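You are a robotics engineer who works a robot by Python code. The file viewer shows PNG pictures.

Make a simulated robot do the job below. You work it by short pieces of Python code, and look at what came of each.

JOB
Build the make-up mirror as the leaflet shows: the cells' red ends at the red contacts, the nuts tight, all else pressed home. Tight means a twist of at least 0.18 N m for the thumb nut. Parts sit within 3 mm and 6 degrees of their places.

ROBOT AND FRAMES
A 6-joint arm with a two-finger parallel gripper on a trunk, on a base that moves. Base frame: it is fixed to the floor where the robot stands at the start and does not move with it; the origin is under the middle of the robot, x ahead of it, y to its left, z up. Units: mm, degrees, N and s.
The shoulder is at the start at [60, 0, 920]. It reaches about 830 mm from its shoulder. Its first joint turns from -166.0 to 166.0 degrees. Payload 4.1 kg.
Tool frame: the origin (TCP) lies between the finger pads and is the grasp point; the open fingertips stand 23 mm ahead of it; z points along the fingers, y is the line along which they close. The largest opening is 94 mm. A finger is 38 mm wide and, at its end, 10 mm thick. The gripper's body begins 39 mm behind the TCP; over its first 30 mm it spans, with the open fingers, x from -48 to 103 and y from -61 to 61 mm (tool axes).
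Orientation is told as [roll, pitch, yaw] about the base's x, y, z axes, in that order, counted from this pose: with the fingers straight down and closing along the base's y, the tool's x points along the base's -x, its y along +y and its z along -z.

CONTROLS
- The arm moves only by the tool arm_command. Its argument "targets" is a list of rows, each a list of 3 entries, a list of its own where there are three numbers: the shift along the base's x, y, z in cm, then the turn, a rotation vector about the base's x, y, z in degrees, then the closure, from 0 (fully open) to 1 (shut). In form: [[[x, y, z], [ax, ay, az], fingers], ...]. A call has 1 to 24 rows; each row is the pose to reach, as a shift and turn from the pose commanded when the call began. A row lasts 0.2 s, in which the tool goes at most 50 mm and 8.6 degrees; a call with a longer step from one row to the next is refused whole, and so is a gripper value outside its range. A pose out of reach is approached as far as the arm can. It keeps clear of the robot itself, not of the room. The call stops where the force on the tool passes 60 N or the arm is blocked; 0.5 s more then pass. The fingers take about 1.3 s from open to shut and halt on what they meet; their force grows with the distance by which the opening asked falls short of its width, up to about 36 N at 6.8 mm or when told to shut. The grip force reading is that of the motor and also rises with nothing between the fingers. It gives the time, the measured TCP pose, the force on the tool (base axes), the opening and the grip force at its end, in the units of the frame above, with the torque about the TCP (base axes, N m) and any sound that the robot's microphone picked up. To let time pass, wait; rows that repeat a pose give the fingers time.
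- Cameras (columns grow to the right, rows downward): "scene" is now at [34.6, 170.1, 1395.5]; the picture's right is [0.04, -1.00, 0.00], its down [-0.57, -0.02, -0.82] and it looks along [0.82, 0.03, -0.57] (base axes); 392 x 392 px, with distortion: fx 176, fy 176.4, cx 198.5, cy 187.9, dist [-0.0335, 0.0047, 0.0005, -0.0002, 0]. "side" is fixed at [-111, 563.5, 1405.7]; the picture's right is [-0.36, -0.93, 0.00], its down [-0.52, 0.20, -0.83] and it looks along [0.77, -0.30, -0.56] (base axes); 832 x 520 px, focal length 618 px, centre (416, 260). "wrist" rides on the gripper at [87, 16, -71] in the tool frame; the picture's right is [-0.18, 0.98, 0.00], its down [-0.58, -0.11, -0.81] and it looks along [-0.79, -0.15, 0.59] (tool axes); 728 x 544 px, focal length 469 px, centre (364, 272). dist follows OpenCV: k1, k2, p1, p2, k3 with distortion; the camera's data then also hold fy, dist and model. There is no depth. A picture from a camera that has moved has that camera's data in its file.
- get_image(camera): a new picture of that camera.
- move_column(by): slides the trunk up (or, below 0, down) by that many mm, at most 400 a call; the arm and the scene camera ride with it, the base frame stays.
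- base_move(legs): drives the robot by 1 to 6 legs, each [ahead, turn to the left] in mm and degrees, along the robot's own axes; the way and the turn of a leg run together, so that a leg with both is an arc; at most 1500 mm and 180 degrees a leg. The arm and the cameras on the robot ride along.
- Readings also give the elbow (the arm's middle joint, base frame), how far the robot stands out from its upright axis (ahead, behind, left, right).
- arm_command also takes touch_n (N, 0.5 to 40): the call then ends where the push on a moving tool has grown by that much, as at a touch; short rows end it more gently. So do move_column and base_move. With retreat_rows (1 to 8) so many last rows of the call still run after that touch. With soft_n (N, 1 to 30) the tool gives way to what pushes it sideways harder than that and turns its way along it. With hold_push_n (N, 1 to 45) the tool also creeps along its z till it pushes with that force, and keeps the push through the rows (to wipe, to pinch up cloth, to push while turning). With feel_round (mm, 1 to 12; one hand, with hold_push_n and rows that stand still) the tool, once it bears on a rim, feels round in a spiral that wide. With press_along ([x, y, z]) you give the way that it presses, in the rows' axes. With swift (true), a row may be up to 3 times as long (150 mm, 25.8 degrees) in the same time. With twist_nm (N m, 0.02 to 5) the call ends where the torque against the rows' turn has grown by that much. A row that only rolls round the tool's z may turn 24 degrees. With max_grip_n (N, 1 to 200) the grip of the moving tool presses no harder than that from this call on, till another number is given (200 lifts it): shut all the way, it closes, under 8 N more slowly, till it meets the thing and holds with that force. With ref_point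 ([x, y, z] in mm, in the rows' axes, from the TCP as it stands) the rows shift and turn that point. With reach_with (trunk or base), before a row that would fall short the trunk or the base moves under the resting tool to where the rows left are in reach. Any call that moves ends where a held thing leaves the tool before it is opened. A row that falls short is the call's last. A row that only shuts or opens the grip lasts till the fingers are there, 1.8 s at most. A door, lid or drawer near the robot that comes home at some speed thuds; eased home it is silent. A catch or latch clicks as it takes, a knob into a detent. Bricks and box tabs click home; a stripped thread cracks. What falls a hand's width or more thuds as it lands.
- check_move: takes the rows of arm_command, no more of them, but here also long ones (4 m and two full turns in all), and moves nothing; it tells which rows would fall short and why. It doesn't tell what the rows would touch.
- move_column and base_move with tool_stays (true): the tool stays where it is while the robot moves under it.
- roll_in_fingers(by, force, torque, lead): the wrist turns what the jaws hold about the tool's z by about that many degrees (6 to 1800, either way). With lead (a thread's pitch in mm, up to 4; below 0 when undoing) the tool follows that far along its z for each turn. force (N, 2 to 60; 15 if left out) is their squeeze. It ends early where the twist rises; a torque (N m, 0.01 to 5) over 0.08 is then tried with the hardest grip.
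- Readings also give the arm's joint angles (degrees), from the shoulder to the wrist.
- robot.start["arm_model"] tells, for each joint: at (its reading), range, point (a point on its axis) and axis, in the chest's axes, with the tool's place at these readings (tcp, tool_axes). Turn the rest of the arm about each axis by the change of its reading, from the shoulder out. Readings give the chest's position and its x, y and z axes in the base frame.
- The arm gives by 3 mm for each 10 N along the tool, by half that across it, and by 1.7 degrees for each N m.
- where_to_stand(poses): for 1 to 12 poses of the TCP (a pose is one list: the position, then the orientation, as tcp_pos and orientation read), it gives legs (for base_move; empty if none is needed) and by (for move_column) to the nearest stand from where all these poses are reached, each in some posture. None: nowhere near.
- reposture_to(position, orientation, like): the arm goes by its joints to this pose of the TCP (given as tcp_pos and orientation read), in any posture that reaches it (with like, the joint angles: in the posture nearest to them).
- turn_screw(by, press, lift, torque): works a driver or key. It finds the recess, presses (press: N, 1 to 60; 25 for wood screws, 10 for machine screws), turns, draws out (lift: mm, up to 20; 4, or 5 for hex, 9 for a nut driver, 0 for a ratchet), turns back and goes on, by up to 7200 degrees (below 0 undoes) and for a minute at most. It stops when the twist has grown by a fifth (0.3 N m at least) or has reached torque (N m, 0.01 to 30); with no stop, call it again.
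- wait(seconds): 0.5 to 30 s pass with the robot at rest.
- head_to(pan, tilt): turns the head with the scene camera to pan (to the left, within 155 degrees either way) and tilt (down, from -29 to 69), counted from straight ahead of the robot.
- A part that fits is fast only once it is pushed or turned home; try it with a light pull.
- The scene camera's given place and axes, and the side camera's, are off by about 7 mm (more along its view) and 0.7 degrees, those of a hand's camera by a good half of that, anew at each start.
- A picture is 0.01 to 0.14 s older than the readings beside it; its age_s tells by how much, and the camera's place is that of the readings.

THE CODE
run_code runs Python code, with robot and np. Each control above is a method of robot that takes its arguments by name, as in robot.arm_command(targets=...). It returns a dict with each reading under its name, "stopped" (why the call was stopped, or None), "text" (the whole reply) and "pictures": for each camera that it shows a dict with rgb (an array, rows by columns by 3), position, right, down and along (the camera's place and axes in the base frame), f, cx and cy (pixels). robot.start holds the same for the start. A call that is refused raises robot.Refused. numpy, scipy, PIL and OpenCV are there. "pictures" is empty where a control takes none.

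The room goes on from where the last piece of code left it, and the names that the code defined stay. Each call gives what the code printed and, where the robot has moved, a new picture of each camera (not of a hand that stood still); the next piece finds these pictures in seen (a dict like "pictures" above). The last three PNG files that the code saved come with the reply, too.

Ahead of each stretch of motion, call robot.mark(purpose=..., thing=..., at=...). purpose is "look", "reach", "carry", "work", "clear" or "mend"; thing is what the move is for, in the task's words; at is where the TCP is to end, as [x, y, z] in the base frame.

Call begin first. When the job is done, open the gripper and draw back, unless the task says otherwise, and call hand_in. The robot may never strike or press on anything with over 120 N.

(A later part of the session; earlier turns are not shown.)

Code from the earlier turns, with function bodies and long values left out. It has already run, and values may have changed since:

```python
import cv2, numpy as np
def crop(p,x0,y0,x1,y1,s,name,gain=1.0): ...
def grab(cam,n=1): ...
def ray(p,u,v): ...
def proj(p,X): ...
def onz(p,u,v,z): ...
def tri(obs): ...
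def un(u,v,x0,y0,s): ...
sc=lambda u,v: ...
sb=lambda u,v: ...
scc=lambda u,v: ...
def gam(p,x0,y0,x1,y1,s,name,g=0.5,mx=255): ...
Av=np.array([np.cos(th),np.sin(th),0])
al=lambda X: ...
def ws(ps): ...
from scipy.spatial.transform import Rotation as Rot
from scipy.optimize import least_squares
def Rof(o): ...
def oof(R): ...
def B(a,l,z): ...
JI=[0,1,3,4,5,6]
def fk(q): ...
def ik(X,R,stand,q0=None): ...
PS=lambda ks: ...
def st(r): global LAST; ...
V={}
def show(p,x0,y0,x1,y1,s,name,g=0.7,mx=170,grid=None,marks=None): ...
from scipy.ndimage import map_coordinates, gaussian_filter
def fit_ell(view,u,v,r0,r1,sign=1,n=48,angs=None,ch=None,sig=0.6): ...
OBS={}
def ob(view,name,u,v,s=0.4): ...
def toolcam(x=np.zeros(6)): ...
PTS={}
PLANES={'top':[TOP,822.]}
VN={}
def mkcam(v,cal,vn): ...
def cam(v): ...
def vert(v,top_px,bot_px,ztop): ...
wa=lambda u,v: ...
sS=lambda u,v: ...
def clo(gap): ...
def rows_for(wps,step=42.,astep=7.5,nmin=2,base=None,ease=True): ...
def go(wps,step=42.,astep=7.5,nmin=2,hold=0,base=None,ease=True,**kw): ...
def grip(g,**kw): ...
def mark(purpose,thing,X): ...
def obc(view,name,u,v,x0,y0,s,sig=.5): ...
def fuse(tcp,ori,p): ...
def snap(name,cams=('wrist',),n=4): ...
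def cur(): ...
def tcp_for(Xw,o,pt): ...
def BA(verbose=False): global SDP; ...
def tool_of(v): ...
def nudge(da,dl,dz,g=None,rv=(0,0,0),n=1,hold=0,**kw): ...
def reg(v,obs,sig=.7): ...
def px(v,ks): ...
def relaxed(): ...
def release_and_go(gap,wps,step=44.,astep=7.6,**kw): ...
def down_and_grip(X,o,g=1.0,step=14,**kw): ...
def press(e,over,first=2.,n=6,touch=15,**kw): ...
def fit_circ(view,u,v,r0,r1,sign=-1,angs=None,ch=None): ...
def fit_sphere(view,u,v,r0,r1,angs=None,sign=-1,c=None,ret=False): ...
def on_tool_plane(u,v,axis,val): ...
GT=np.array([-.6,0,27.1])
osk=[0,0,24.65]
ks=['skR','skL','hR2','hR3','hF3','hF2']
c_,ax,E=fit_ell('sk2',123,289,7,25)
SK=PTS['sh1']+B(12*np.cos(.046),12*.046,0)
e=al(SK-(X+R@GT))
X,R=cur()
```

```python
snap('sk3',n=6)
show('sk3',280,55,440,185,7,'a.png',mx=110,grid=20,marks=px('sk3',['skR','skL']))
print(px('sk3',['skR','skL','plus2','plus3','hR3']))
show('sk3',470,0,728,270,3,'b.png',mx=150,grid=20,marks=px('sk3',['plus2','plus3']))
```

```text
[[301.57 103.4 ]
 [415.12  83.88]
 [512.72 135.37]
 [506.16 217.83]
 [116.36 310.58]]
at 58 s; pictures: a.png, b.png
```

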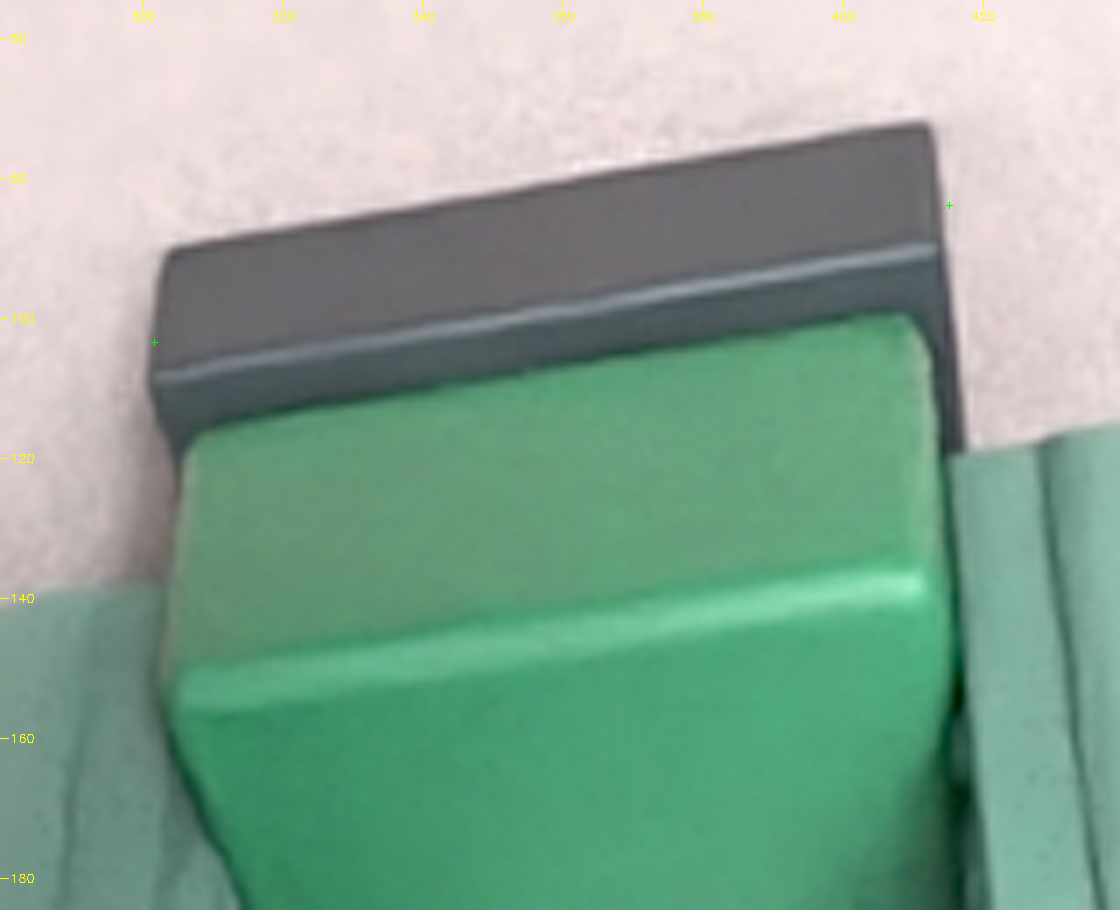

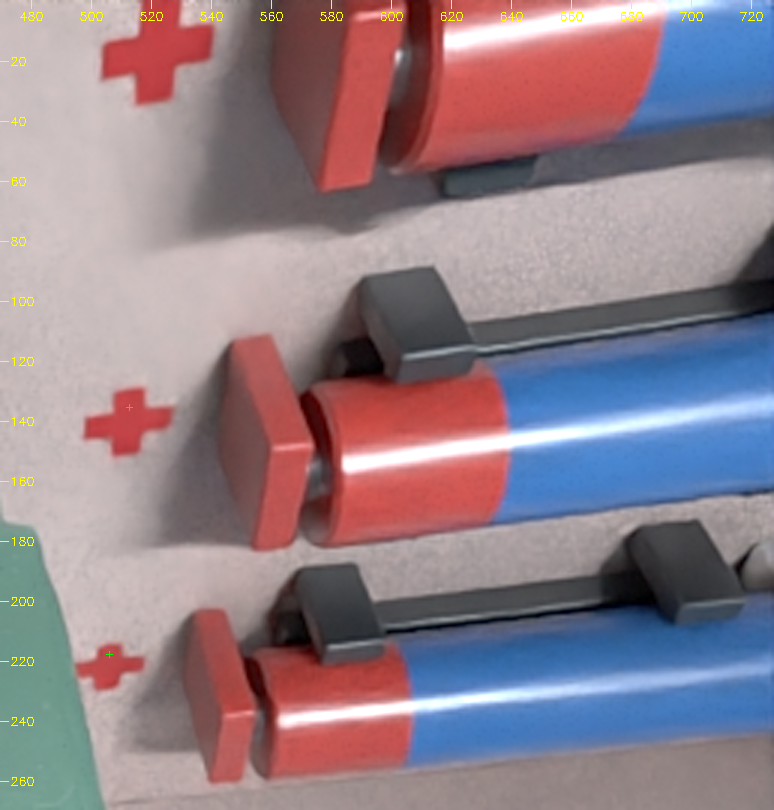

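```python
show('w1',440,0,728,250,4.5,'a.png',mx=130,grid=20)
show('c2g',0,0,200,380,3,'b.png',mx=110,grid=20)
show('c3t',100,0,300,320,3.5,'c.png',mx=110,grid=20)
for u,v in [(66,372),(688,320),(23,495),(728,470)]:
    print(on_tool_plane(u,v,2,-39),on_tool_plane(u,v,2,-69))
```

```text
[ 25.07 -48.47 -39.  ] [ 81.76   8.59 -69.  ]
[ 24.41  47.48 -39.  ] [ 81.7   17.38 -69.  ]
[ -59.28 -130.54  -39.  ] [ 74.03   1.06 -69.  ]
[-65.13  87.06 -39.  ] [ 73.49  21.01 -69.  ]
at 58 s; pictures: a.png, b.png, c.png
```

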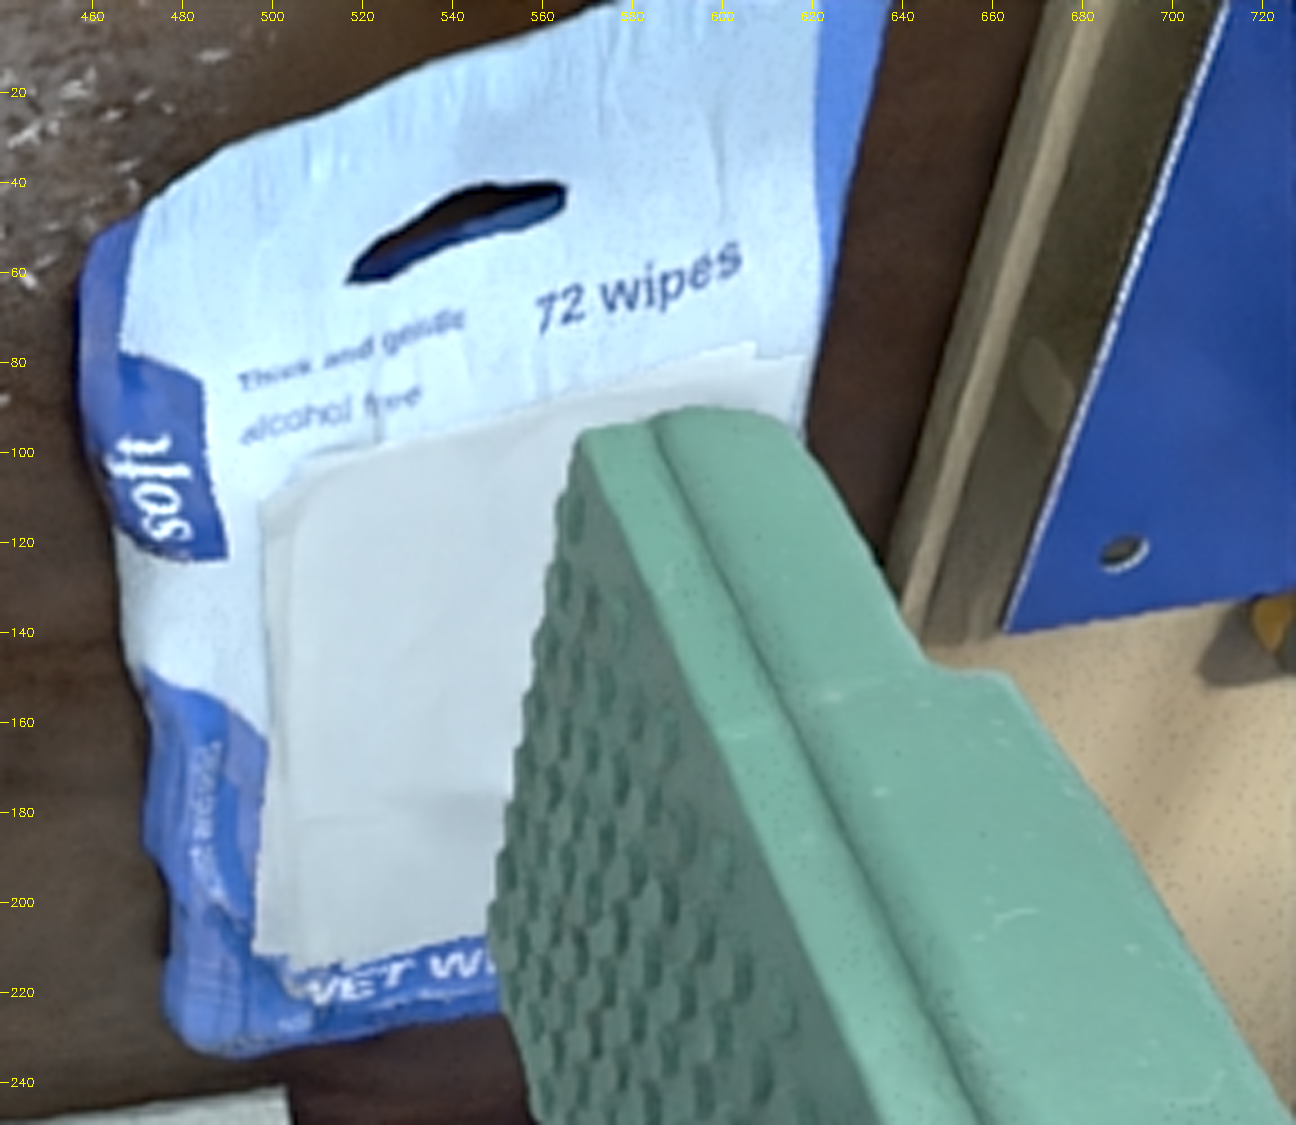

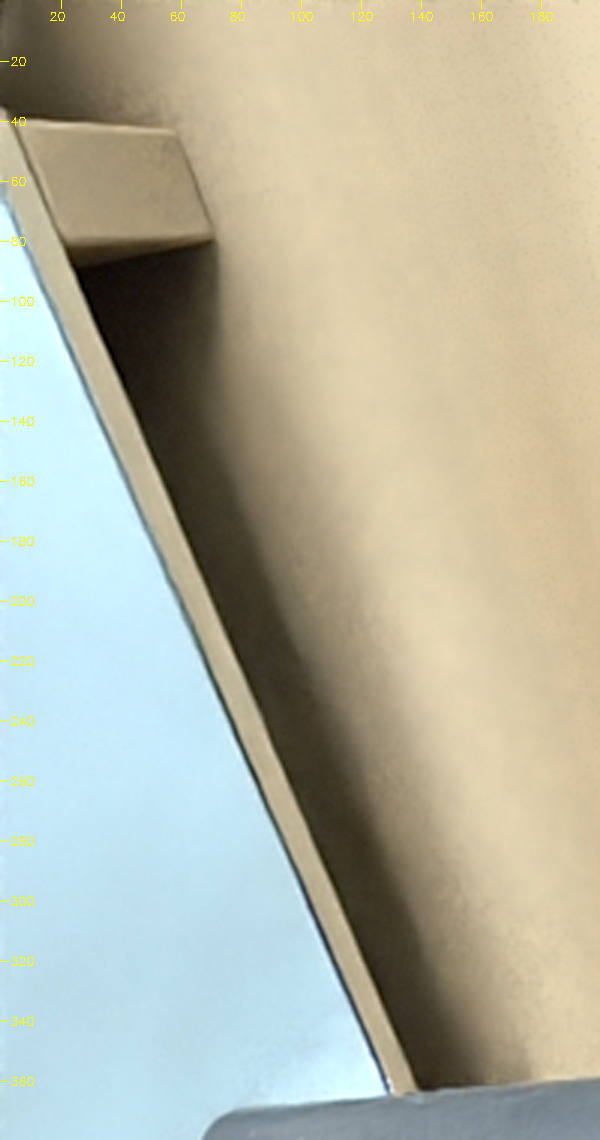

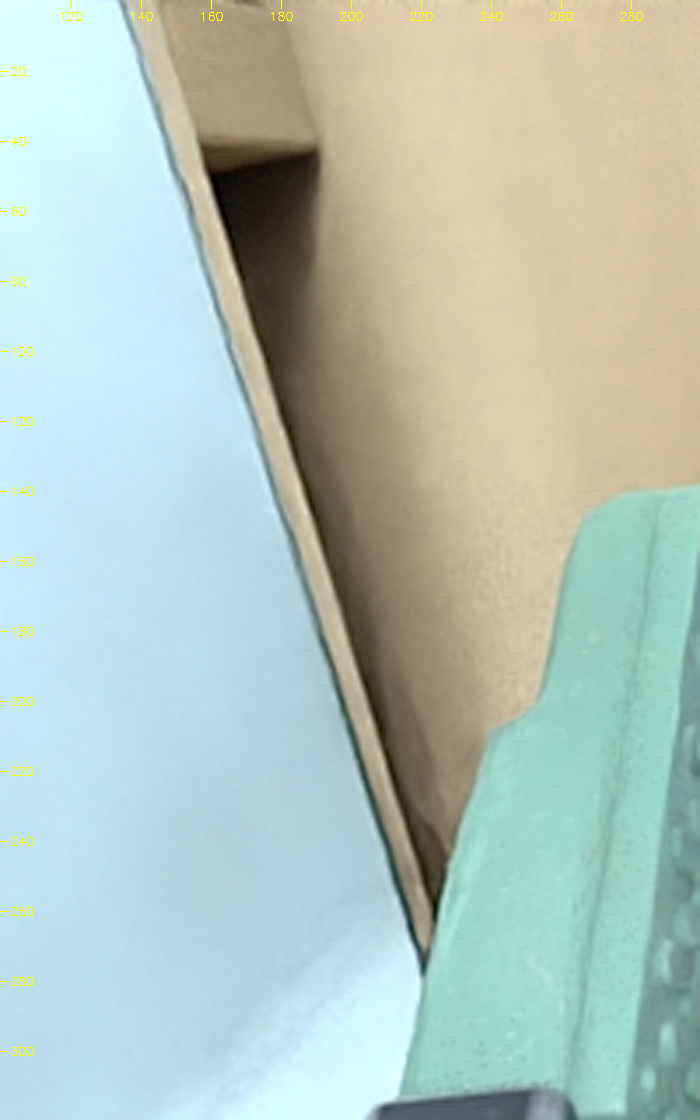

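```python
def plane_of(v,p1,p2):
    c=cam(v);o,d1=ray(c,*p1);_,d2=ray(c,*p2);n=np.cross(d1,d2);return n/np.linalg.norm(n),o
def line_at(pls,a):
    A=[p[0] for p in pls]+[Av]; b=[p[0]@p[1] for p in pls]+[a]; return al(np.linalg.lstsq(np.array(A),np.array(b),rcond=None)[0])
top=[plane_of('c2g',un(1,203,0,0,3),un(390,1095,0,0,3)),plane_of('c3t',un(124,2,100,0,3.5),un(421,955,100,0,3.5))]
bot=[plane_of('c2g',un(3,110,0,0,3),un(415,1090,0,0,3)),plane_of('c3t',un(157,2,100,0,3.5),un(435,915,100,0,3.5))]
for a in(570,650): print('top',line_at(top,a),'bot',line_at(bot,a))
for v,pl in(('c2g',(un(1,203,0,0,3),un(390,1095,0,0,3))),('c3t',(un(124,2,100,0,3.5),un(421,955,100,0,3.5)))):
    print(v,[al(onz(cam(v),*p,809.9)) for p in pl])
for v,pl in(('c2g',(un(3,110,0,0,3),un(415,1090,0,0,3))),('c3t',(un(157,2,100,0,3.5),un(435,915,100,0,3.5)))):
    print(v,[al(onz(cam(v),*p,806.9)) for p in pl])
print('rail foot',tri([(cam('c2g'),*un(215,239,0,0,3)),(cam('c3t'),*un(319,150,100,0,3.5))]))
X,_=tri([(cam('c2g'),*un(215,239,0,0,3)),(cam('c3t'),*un(319,150,100,0,3.5))]);print(al(X))
print('near rail',al(onz(cam('c2g'),*un(215,239,0,0,3),785.3)),al(onz(cam('c2g'),*un(175,130,0,0,3),785.3)))
print('side rails',al(onz(cam('s_side'),*un(532,795,280,290,6),785.3)),al(onz(cam('s_side'),*un(503,770,280,290,6),785.3)),al(onz(cam('s_side'),*un(195,510,280,290,6),785.3)),al(onz(cam('s_side'),*un(168,490,280,290,6),785.3)))
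print('right rail end',al(onz(cam('w1'),*un(1025,340,440,0,4.5),785.3)),al(onz(cam('w1'),*un(1014,375,440,0,4.5),785.3)))
c=cam('w1'); 
print('hole',[al(onz(c,*un(u,v,440,0,4.5),809.9)) for u,v in[(1098,560),(1150,546),(1129,535),(1118,572)]])
print('rim',[al(onz(c,*un(u,v,440,0,4.5),z)) for u,v,z in[(1040,5,780.4),(887,575,780.4)]],vert('w1',un(887,575,440,0,4.5),un(912,575,440,0,4.5),780.4))
show('s_side',335,240,500,400,7,'a.png',mx=150,grid=10)
show('c1g',440,0,620,340,3,'b.png',mx=110,grid=20)
```

```text
top [570.   232.06 813.5 ] bot [570.   232.21 809.59]
top [650.   234.24 813.05] bot [650.   235.09 810.56]
c2g [array([563.32, 228.79, 809.9 ]), array([649.67, 231.56, 809.9 ])]
c3t [array([558.88, 229.85, 809.9 ]), array([626.36, 231.89, 809.9 ])]
c2g [array([556.53, 229.66, 806.9 ]), array([651.18, 232.13, 806.9 ])]
c3t [array([558.66, 230.52, 806.9 ]), array([624.18, 232.48, 806.9 ])]
rail foot (array([439.06, 426.76, 789.16]), [0.0, 0.0])
[566.96 231.21 789.16]
near rail [566.66 228.5  785.3 ] [557.01 228.38 785.3 ]
side rails [559.35 228.54 785.3 ] [569.03 228.64 785.3 ] [679.78 230.95 785.3 ] [689.6 231.7 785.3]
right rail end [682.2   88.34 785.3 ] [688.73  88.54 785.3 ]
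hole [array([710.33,  99.43, 809.9 ]), array([708.96, 107.08, 809.9 ]), array([705.93, 102.83, 809.9 ]), array([713.59, 103.62, 809.9 ])]
rim [array([628.16,  76.18, 780.4 ]), array([731.93,  80.79, 780.4 ])] (np.float64(3.2), np.float64(4.9))
at 58 s; pictures: a.png, b.png
```

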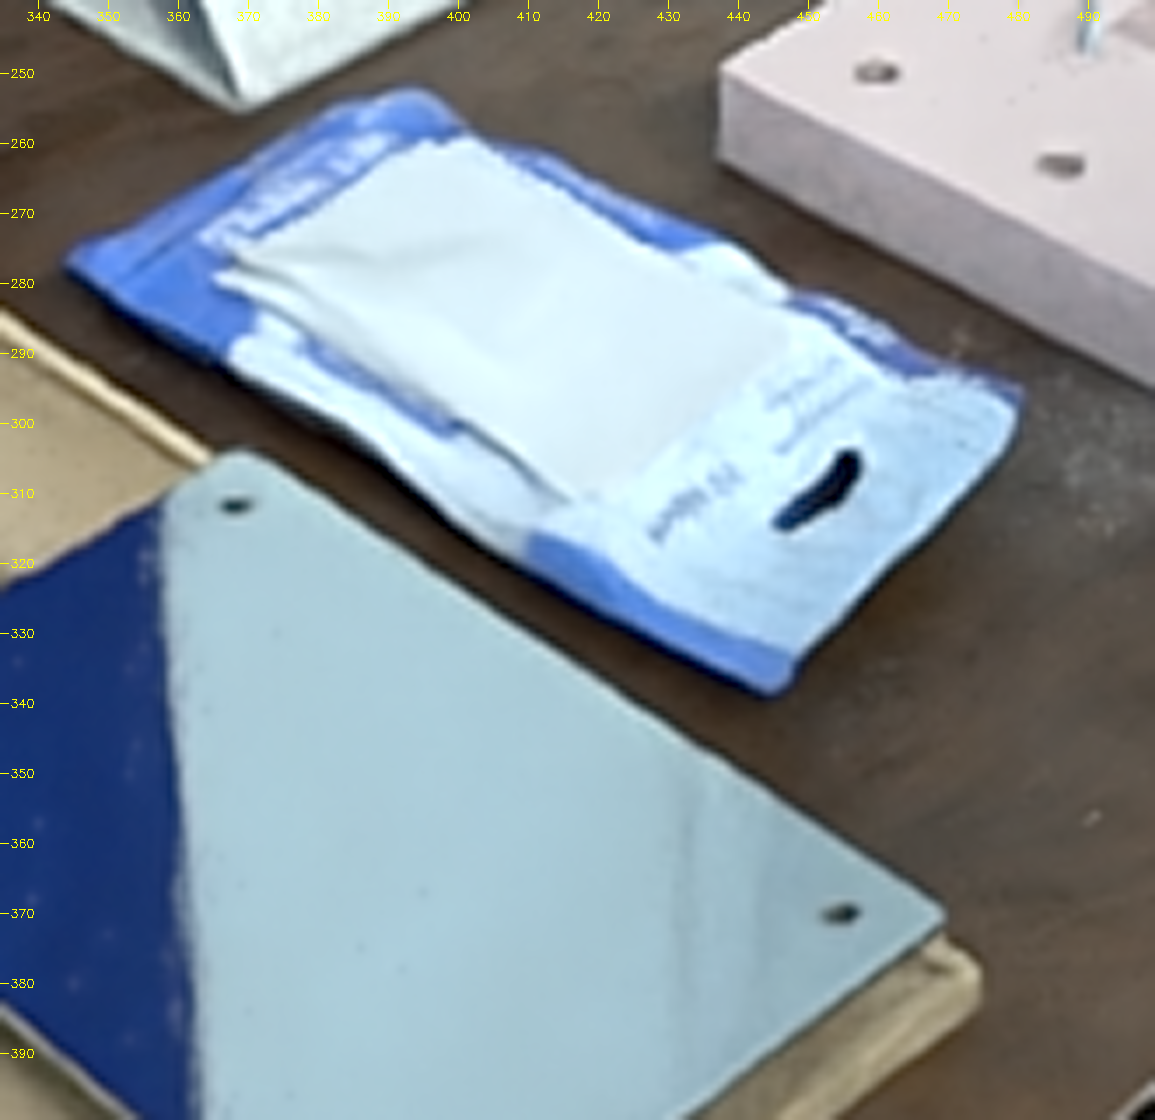

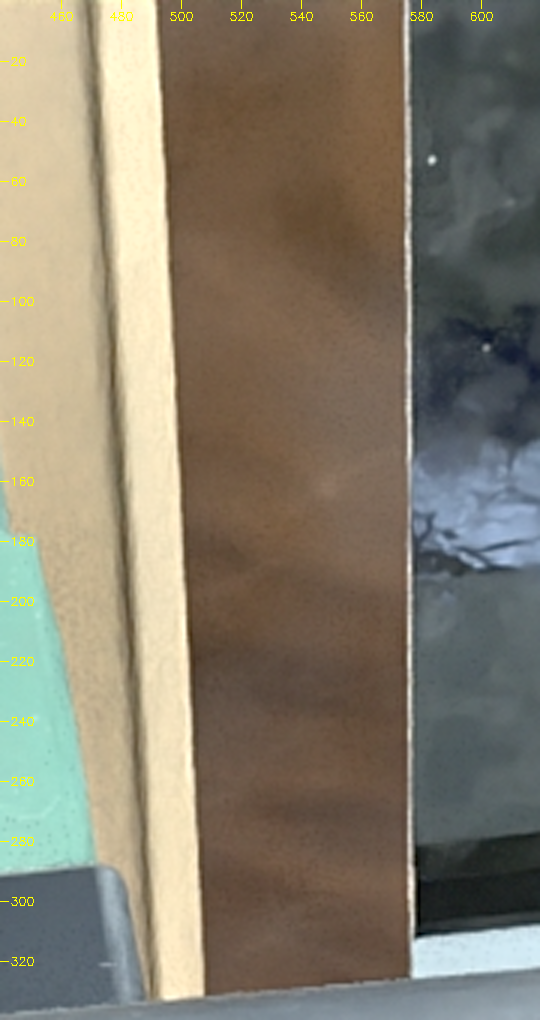

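```python
def edge_line(v,p1,p2,w=4,sign=1,n=25,ch=None):
    g=gaussian_filter(V[v]['f32'].mean(2) if ch is None else V[v]['f32']@np.array(ch,np.float32),.7); p1=np.array(p1,float);p2=np.array(p2,float); t=(p2-p1)/np.linalg.norm(p2-p1); nn=np.array([t[1],-t[0]])
    E=[]
    for s in np.linspace(.03,.97,n):
        c=p1+s*(p2-p1); rs=np.arange(-w,w,.1); pr=map_coordinates(g,[c[1]+rs*nn[1],c[0]+rs*nn[0]],order=3,prefilter=False,mode='nearest'); d=np.gradient(pr); d=np.abs(d) if sign==0 else sign*d
        E.append((s,rs[np.argmax(d)]))
    E=np.array(E); x=least_squares(lambda x:x[0]+x[1]*E[:,0]-E[:,1],[np.median(E[:,1]),0],loss='cauchy',f_scale=.4).x
    return p1+x[0]*nn,p2+(x[0]+x[1])*nn
reg('c1g',[('k2ln',(274.5,162)),('c1b',(368.5,139.5))],.7)
L={'c1g':((492,0),(508,330)),'c1h':((476,0),(486,170)),'c2g':((654,0),(633,318)),'c2h':((622,0),(609,320)),'c3h':((720,0),(606,318))}
pls=[]
for v,(a,b) in L.items():
    p=edge_line(v,a,b,w=6,sign=-1); pls.append(plane_of(v,*p)); print(v,np.round(p,1).tolist(),[al(onz(cam(v),*q,791)) for q in p])
print(line_at(pls,600))
for nm,w,s_ in (('slotL',(567,192),(779,524)),('slotR',(350,278),(852,455)),('wipeNL',(803,355),(572,503)),('wipeFR',(255,950),(462,138)),('wipeNR',(290,475),(800,322))):
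    X,e=tri([(cam('w1'),*un(*w,440,0,4.5)),(cam('s_side'),*un(*s_,335,240,7))]); print(nm,al(X),e)
print('wipes near-left corner',al(onz(cam('s_side'),*un(778,695,335,240,7),786)),al(onz(cam('s_side'),*un(1022,400,335,240,7),786)))
print('tray corner',al(onz(cam('s_side'),*un(980,1015,335,240,7),780.4)),vert('s_side',un(980,1015,335,240,7),un(981,970,335,240,7),780.4))
for z in (789,791,793): print(z,[al(onz(cam('w1'),*un(u,v,440,0,4.5),z)) for u,v in[(1078,5),(1108,5),(910,575),(938,575)]])
```

```text
reg c1g [ 0.6   0.52  0.3  -0.   -0.    0.01] res [[-0.3, 0.8], [0.4, -0.4]]
c1g [[491.4, 0.0], [507.7, 330.0]] [array([565.21, 384.69, 791.  ]), array([657.9 , 387.27, 791.  ])]
c1h [[475.3, 0.0], [486.8, 170.0]] [array([564.28, 384.59, 791.  ]), array([613.35, 386.  , 791.  ])]
c2g [[652.1, -0.1], [632.2, 317.9]] [array([570.4, 384.7, 791. ]), array([657.36, 387.11, 791.  ])]
c2h [[621.6, -0.0], [608.3, 320.0]] [array([571.56, 384.87, 791.  ]), array([673.35, 387.66, 791.  ])]
c3h [[721.3, 0.5], [604.4, 317.4]] [array([593.8, 385.2, 791. ]), array([784.67, 390.31, 791.  ])]
[600.   385.73 790.5 ]
slotL [637.24   7.01 793.31] [0.4, 0.4]
slotR [645.61 -24.66 791.53] [0.2, 0.2]
wipeNL [665.22  44.18 803.79] [0.1, 0.1]
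wipeFR [790.55 -36.52 801.72] [0.7, 0.7]
wipeNR [671.16 -35.28 808.15] [1.9, 1.9]
wipes near-left corner [603.43  41.9  786.  ] [637.16 -73.77 786.  ]
tray corner [513.48  76.31 780.4 ] (np.float64(12.3), np.float64(0.3))
789 [array([624.55,  77.14, 789.  ]), array([625.37,  81.42, 789.  ]), array([725.4 ,  80.33, 789.  ]), array([726.36,  85.35, 789.  ])]
791 [array([623.46,  76.07, 791.  ]), array([624.28,  80.32, 791.  ]), array([723.69,  79.24, 791.  ]), array([724.65,  84.23, 791.  ])]
793 [array([622.37,  75.  , 793.  ]), array([623.18,  79.22, 793.  ]), array([721.99,  78.15, 793.  ]), array([722.94,  83.11, 793.  ])]
at 58 s; pictures: none, as the robot has not moved
```

```python
for u,v in [(645,147),(665,149),(612,92),(690,272),(727,262)]: print(on_tool_plane(u,v,0,18.7))
for u,v in [(122,219),(105,229),(58,329)]: print(on_tool_plane(u,v,0,18.7))
STAND=(189.5,200.8,21.9,920.)
def qnow(): return np.array(LAST['joint angles'])[JI]
def sim(rows,base=None,q=None,every=1,stand=None):
    X0,Rc=base or cur(); q=qnow() if q is None else q; stand=stand or STAND
    for i,(s,rv,g) in enumerate(rows):
        X=X0+10*np.array(s);R=Rot.from_rotvec(np.radians(rv)).as_matrix()@Rc
        q,e=ik(X,R,stand,q)
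        if i%every==0 or i==len(rows)-1 or e>.5:
            env=[X+R@p for p in([19,61,23],[-19,61,23],[19,-61,23],[-19,-61,23],[103,40,-50],[103,-10,-50],[-48,48,-39],[25,48,-39])]
            print(i,al(X).round(0),q.round(0),'err',round(e,1),'minz',round(min(p[2] for p in env)),'minl',round(min(al(p)[1] for p in env)),'maxa',round(max(al(p)[0] for p in env)))
    return q,(X,R)
TH=16.
opk=[-(90-TH),0,203.2]; opl=[-(90-TH),0,114.65]
TIP=[0,47,23]
Xpk=tcp_for(B(593,106.5,801.2),opk,TIP); print('pick',al(Xpk))
X,R=cur()
w1_=[(X+[0,0,55],None,None),(B(640,-215,925),[-8,0,62],None),(B(615,-110,930),[-25,0,120],None)]
ra=rows_for(w1_,44,7.6); print(len(ra)); q,bs=sim(ra,every=3)
w2_=[(B(598,-20,905),[-55,0,175],None),(tcp_for(B(593,66,812),opk,TIP),opk,None)]
rb=rows_for(w2_,44,7.6,base=bs); print(len(rb)); q,bs=sim(rb,bs,q,3)
w3_=[(Xpk+[0,0,30],opk,None),(B(580,-60,900),[-74,0,165],None),(B(570,-235,890),opl,None)]
rc=rows_for(w3_,44,7.6,base=bs); print(len(rc)); q,bs=sim(rc,bs,q,3)
```

```text
[18.7  57.16  2.5 ]
[18.7  60.33  1.17]
[18.7  56.6  21.38]
[ 18.7   53.94 -27.55]
[ 18.7   59.79 -26.37]
[ 18.7  -56.62   2.94]
[ 18.7  -60.11   0.4 ]
[ 18.7  -60.81 -25.97]
pick [593.19  97.35 852.72]
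18
0 [ 651. -304.  845.] [ 51.  38.  79.   0.  63. -54.] err 0.0 minz 822 minl -366 maxa 697
3 [ 649. -285.  903.] [ 49.  31.  81.  -1.  67. -60.] err 0.0 minz 877 minl -349 maxa 688
6 [ 642. -228.  923.] [ 45.  19.  96.  -1.  59. -79.] err 0.0 minz 893 minl -291 maxa 693
9 [ 635. -188.  927.] [ 44.  11. 106.   2.  53. -98.] err 0.0 minz 893 minl -271 maxa 698
12 [ 627. -152.  929.] [  43.    4.  115.   10.   48. -121.] err 0.0 minz 890 minl -250 maxa 695
15 [ 619. -121.  930.] [  45.   -1.  122.   23.   46. -149.] err 0.0 minz 885 minl -225 maxa 684
17 [ 615. -110.  930.] [  46.   -3.  124.   28.   47. -161.] err 0.0 minz 883 minl -220 maxa 682
14
0 [ 614. -106.  930.] [  47.   -3.  125.   32.   48. -168.] err 0.0 minz 882 minl -219 maxa 681
1 [611. -98. 929.] [  46.   -3.  125.   33.   50. -172.] err 15.7 minz 878 minl -215 maxa 678
2 [609. -88. 927.] [  44.   -4.  124.   32.   52. -172.] err 37.8 minz 873 minl -208 maxa 674
3 [607. -78. 924.] [  42.   -4.  125.   31.   54. -172.] err 59.3 minz 868 minl -198 maxa 669
4 [605. -67. 921.] [  40.   -5.  125.   31.   56. -172.] err 79.8 minz 863 minl -186 maxa 663
5 [603. -55. 917.] [  38.   -5.  125.   31.   58. -172.] err 99.3 minz 857 minl -172 maxa 657
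6 [601. -42. 913.] [  35.   -5.  125.   31.   61. -172.] err 117.6 minz 851 minl -156 maxa 663
7 [599. -29. 908.] [  33.   -5.  125.   31.   63. -172.] err 134.5 minz 846 minl -137 maxa 669
8 [597. -15. 903.] [  31.   -4.  125.   32.   66. -172.] err 150.1 minz 840 minl -117 maxa 676
9 [596.  -0. 896.] [  29.   -3.  125.   33.   69. -172.] err 165.8 minz 832 minl -93 maxa 682
10 [595.  16. 887.] [  26.   -2.  124.   34.   71. -172.] err 182.0 minz 822 minl -67 maxa 687
11 [594.  34. 877.] [  24.    0.  124.   36.   75. -172.] err 198.7 minz 812 minl -38 maxa 692
12 [593.  49. 868.] [  22.    2.  123.   38.   77. -172.] err 212.1 minz 803 minl -13 maxa 696
13 [593.  57. 864.] [  21.    3.  123.   39.   79. -172.] err 218.9 minz 799 minl 0 maxa 697
17
0 [593.  80. 874.] [  17.   -2.  127.   41.   76. -172.] err 209.9 minz 809 minl 24 maxa 697
1 [593.  97. 884.] [  15.   -5.  129.   42.   75. -172.] err 201.8 minz 819 minl 39 maxa 697
2 [592.  85. 889.] [  18.   -6.  128.   43.   75. -172.] err 199.8 minz 824 minl 23 maxa 694
3 [590.  62. 893.] [  23.   -6.  128.   43.   76. -172.] err 197.3 minz 828 minl -10 maxa 687
4 [587.  32. 896.] [  29.   -6.  127.   44.   76. -172.] err 194.3 minz 831 minl -51 maxa 676
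5 [585.  -2. 898.] [  36.   -4.  126.   45.   75. -172.] err 190.5 minz 833 minl -96 maxa 663
6 [582. -34. 900.] [  42.   -2.  124.   46.   75. -172.] err 186.0 minz 835 minl -137 maxa 648
7 [580. -61. 900.] [  47.   -1.  122.   47.   74. -172.] err 181.4 minz 835 minl -170 maxa 635
8 [578. -84. 900.] [  51.    1.  121.   48.   72. -172.] err 176.7 minz 835 minl -197 maxa 622
9 [ 577. -106.  900.] [  54.    2.  120.   49.   71. -172.] err 171.6 minz 835 minl -223 maxa 619
10 [ 575. -128.  899.] [  57.    4.  118.   50.   69. -172.] err 166.1 minz 834 minl -247 maxa 618
11 [ 574. -150.  899.] [  59.    5.  117.   51.   66. -172.] err 160.4 minz 834 minl -269 maxa 617
12 [ 573. -171.  898.] [  62.    7.  116.   52.   64. -172.] err 154.5 minz 833 minl -289 maxa 616
13 [ 572. -192.  896.] [  63.    8.  115.   53.   60. -172.] err 148.6 minz 831 minl -307 maxa 615
14 [ 571. -212.  894.] [  65.    9.  114.   55.   57. -172.] err 142.7 minz 829 minl -323 maxa 613
15 [ 570. -227.  891.] [  66.   10.  114.   56.   54. -172.] err 138.1 minz 826 minl -335 maxa 611
16 [ 570. -235.  890.] [  66.   11.  113.   56.   52. -172.] err 135.9 minz 825 minl -341 maxa 610
at 58 s; pictures: none, as the robot has not moved
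```

```python
for nm,o1,o2 in(('ydown',opk,opl),('yup',[74,0,23.2],[74,0,-65.35])):
    for q6 in(-100,100):
        q,e=ik(Xpk,Rof(o1),STAND,np.array([30,20,130,50,90,q6])); print(nm,'pick',q.round(0),round(e,1))
        q,e=ik(B(572,-235,868),Rof(o2),STAND,np.array([80,30,125,90,70,q6])); print(nm,'place',q.round(0),round(e,1))
```

```text
ydown pick [  13.   -3.  130.   39.   69. -172.] 211.7
ydown place [  65.   13.  113.   56.   50. -172.] 142.7
ydown pick [ 33.  25. 130.  52.  89. 111.] 0.0
ydown place [ 76.  25. 124.  92.  70. 122.] 0.0
yup pick [ 33.  25. 130.  52.  89. -69.] 0.0
yup place [ 76.  25. 124.  92.  70. -58.] 0.0
yup pick [ 33.  25. 130.  52.  89. -69.] 0.0
yup place [ 76.  25. 124.  92.  70. -58.] 0.0
at 58 s; pictures: none, as the robot has not moved
```

```python
opk=[90-TH,0,23.2]; opl=[90-TH,0,-65.35]; TIP=[0,-47,23]
Xpk=tcp_for(B(593,106.5,801.2),opk,TIP); Xpre=tcp_for(B(593.7,68,811),opk,TIP); print(al(Xpk),al(Xpre))
X,R=cur()
wp=[(X+[0,0,50],None,None),(B(635,-225,915),[15,0,24],clo(60)),(B(605,-60,915),[50,0,23.5],0.),(Xpre+B(0,-25,18),[70,0,23.2],0.),(Xpre,opk,0.)]
rr=rows_for(wp,44,7.6); print(len(rr)); sim(rr,every=2)
print(robot.check_move(targets=rr)['text'])
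```

```text
[593.19  97.35 852.72] [593.89  58.85 862.52]
13
0 [ 651. -304.  847.] [ 51.  38.  79.   0.  63. -54.] err 0.0 minz 823 minl -366 maxa 697
2 [ 643. -262.  906.] [ 50.  31.  80.   5.  75. -54.] err 0.0 minz 875 minl -320 maxa 689
4 [ 627. -185.  915.] [ 49.  26.  89.  14.  84. -55.] err 0.0 minz 870 minl -233 maxa 674
6 [ 614. -117.  915.] [ 48.  22.  99.  23.  90. -56.] err 0.0 minz 859 minl -159 maxa 662
8 [603. -50. 914.] [ 46.  19. 109.  33.  94. -58.] err 0.0 minz 852 minl -98 maxa 651
10 [595.  18. 889.] [ 42.  21. 120.  42.  95. -63.] err 0.0 minz 824 minl -34 maxa 643
12 [594.  59. 863.] [ 38.  26. 125.  48.  94. -68.] err 0.0 minz 798 minl 6 maxa 642
every row is in reach
at 58 s; pictures: scene, wrist, side
```

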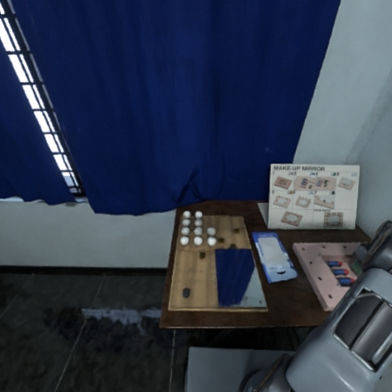

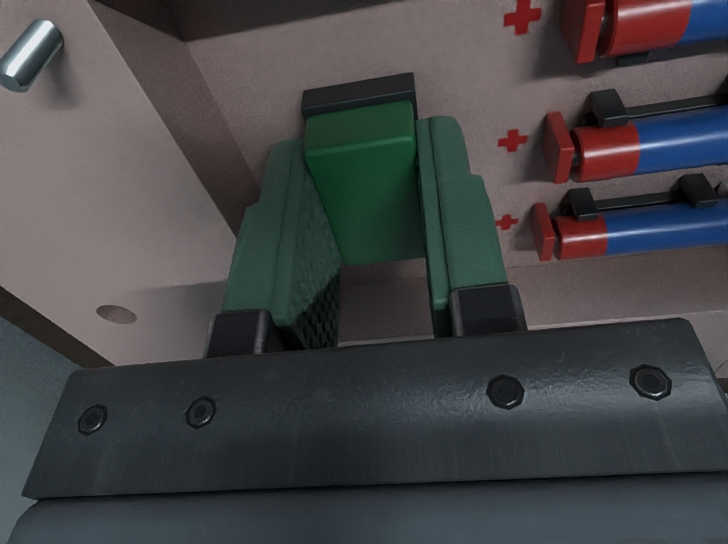

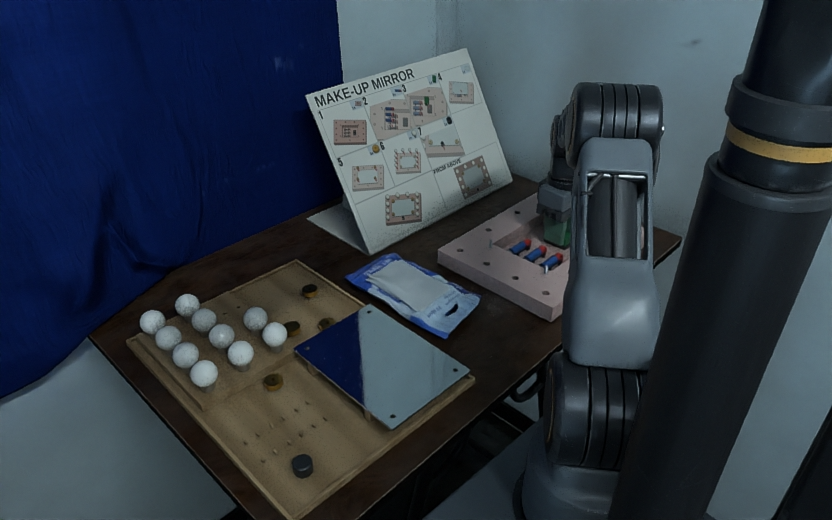

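```python
mark('reach','mirror',Xpk)
r=release_and_go(31,wp,step=40,astep=7)
snap('mp',('wrist','side'),6)
X,R=cur(); print('tip',al(X+R@TIP))
ks=['mFR','mNR','mFL','mhFR','mhFL','mhNR','mhNL','nutA','b8','b9','b0','b4']
print(dict(zip(ks,px('mp',ks).round(1).tolist())))
show('mp',0,0,728,380,1.9,'a.png',mx=130,grid=50,marks=px('mp',ks))
```

```text
{'stopped': None, 'time_s': 61.8, 'tcp_pos': [528.4, 275.4, 860.7], 'orientation': [74.1, 0.1, 23.2], 'ft_force': [-0.6, -0.2, -0.5], 'ft_torque': [0.01, -0.03, 0.02], 'finger_gap': 91.6, 'grip_force': 0.1}
   ["joints allow a turn about the tool's z of: [240.0, -100.0]"]
   al [593.09  57.4  860.7 ] q [38.2, 26.1, 0.0, 124.6, 47.9, 93.5, -67.9]
tip [592.68  66.89 809.21]
{'mFR': [340.0, 353.3], 'mNR': [74.9, -159.9], 'mFL': [401.9, 165.5], 'mhFR': [341.8, 315.9], 'mhFL': [394.5, 164.3], 'mhNR': [160.5, -88.8], 'mhNL': [324.5, -220.9], 'nutA': [398.7, 94.8], 'b8': [431.1, 184.2], 'b9': [435.8, 228.1], 'b0': [456.0, 93.8], 'b4': [444.6, 135.4]}
at 62 s; pictures: scene, wrist, side, a.png
```

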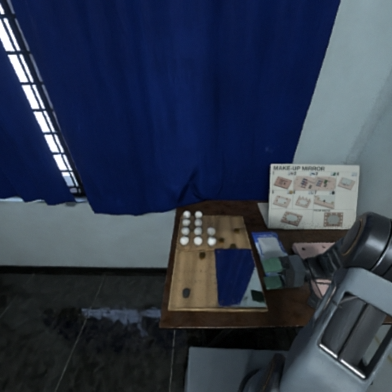

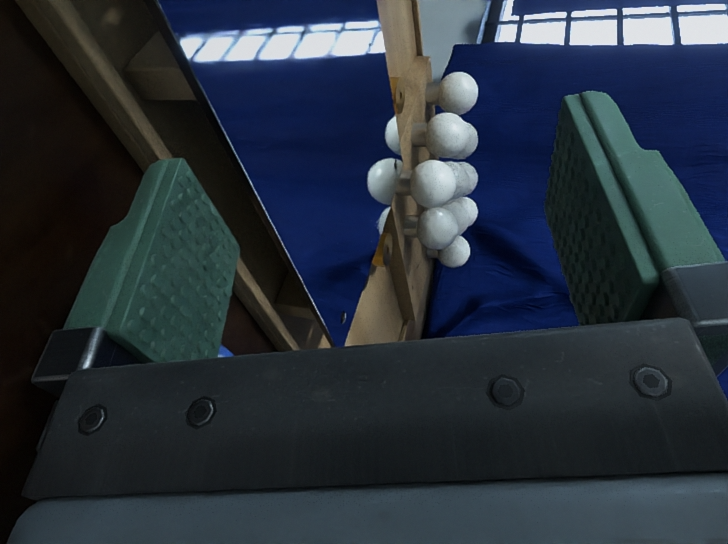

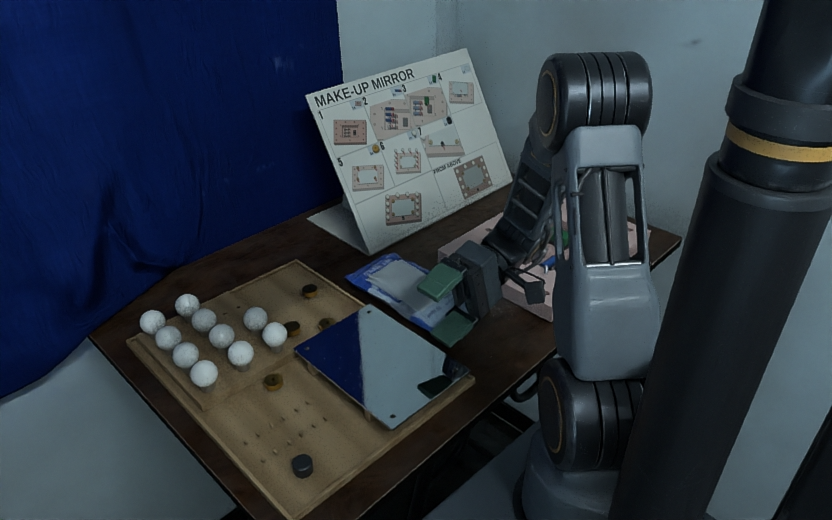

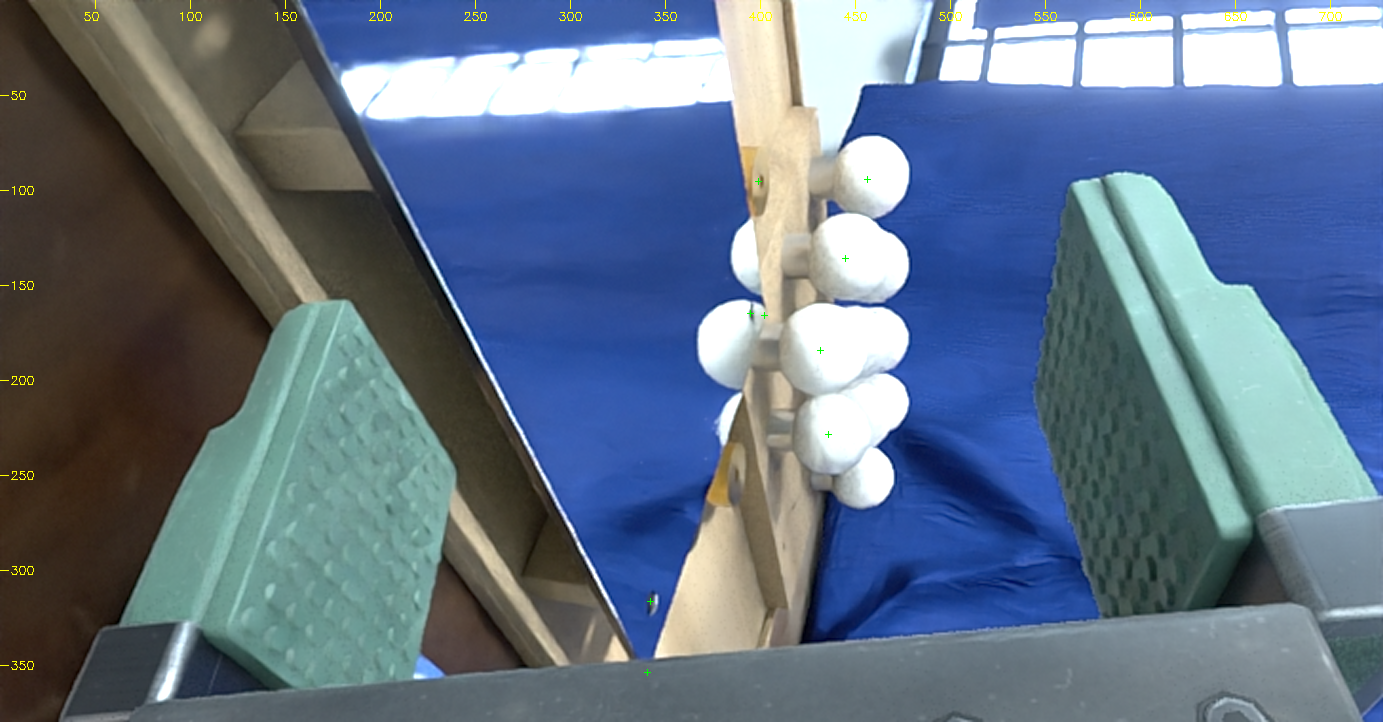

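```python
for k,(u,v,r0,r1,an) in {'b0':(458,93,16,26,np.r_[-130:131:5]),'b8':(433,183,18,28,np.r_[60:300:5]),'b9':(438,228,16,26,np.r_[20:200:5]),'b4':(447,135,18,28,np.r_[100:330:5])}.items():
    uv,ang,n,m=fit_sphere('mp',u,v,r0,r1,angs=an,sign=-1); print(k,uv,n,m,px('mp',[k]),2*np.sin(ang)*np.linalg.norm(PTS[k]-cam('mp')['position'])); ob('mp',k,*uv,.8)
show('mp',20,0,260,200,5,'a.png',mx=110,grid=20)
show('mp',220,140,440,360,5,'b.png',mx=110,grid=20)
```

```text
b0 [456.92  93.2 ] 45 53 [[456.04  93.76]] 34.774966622338546
b8 [431.52 181.91] 34 48 [[431.14 184.15]] 32.312235574706385
b9 [435.73 231.72] 24 36 [[435.78 228.07]] 27.76474077562931
b4 [445.54 135.04] 31 46 [[444.58 135.35]] 34.84547990681369
at 62 s; pictures: a.png, b.png
```

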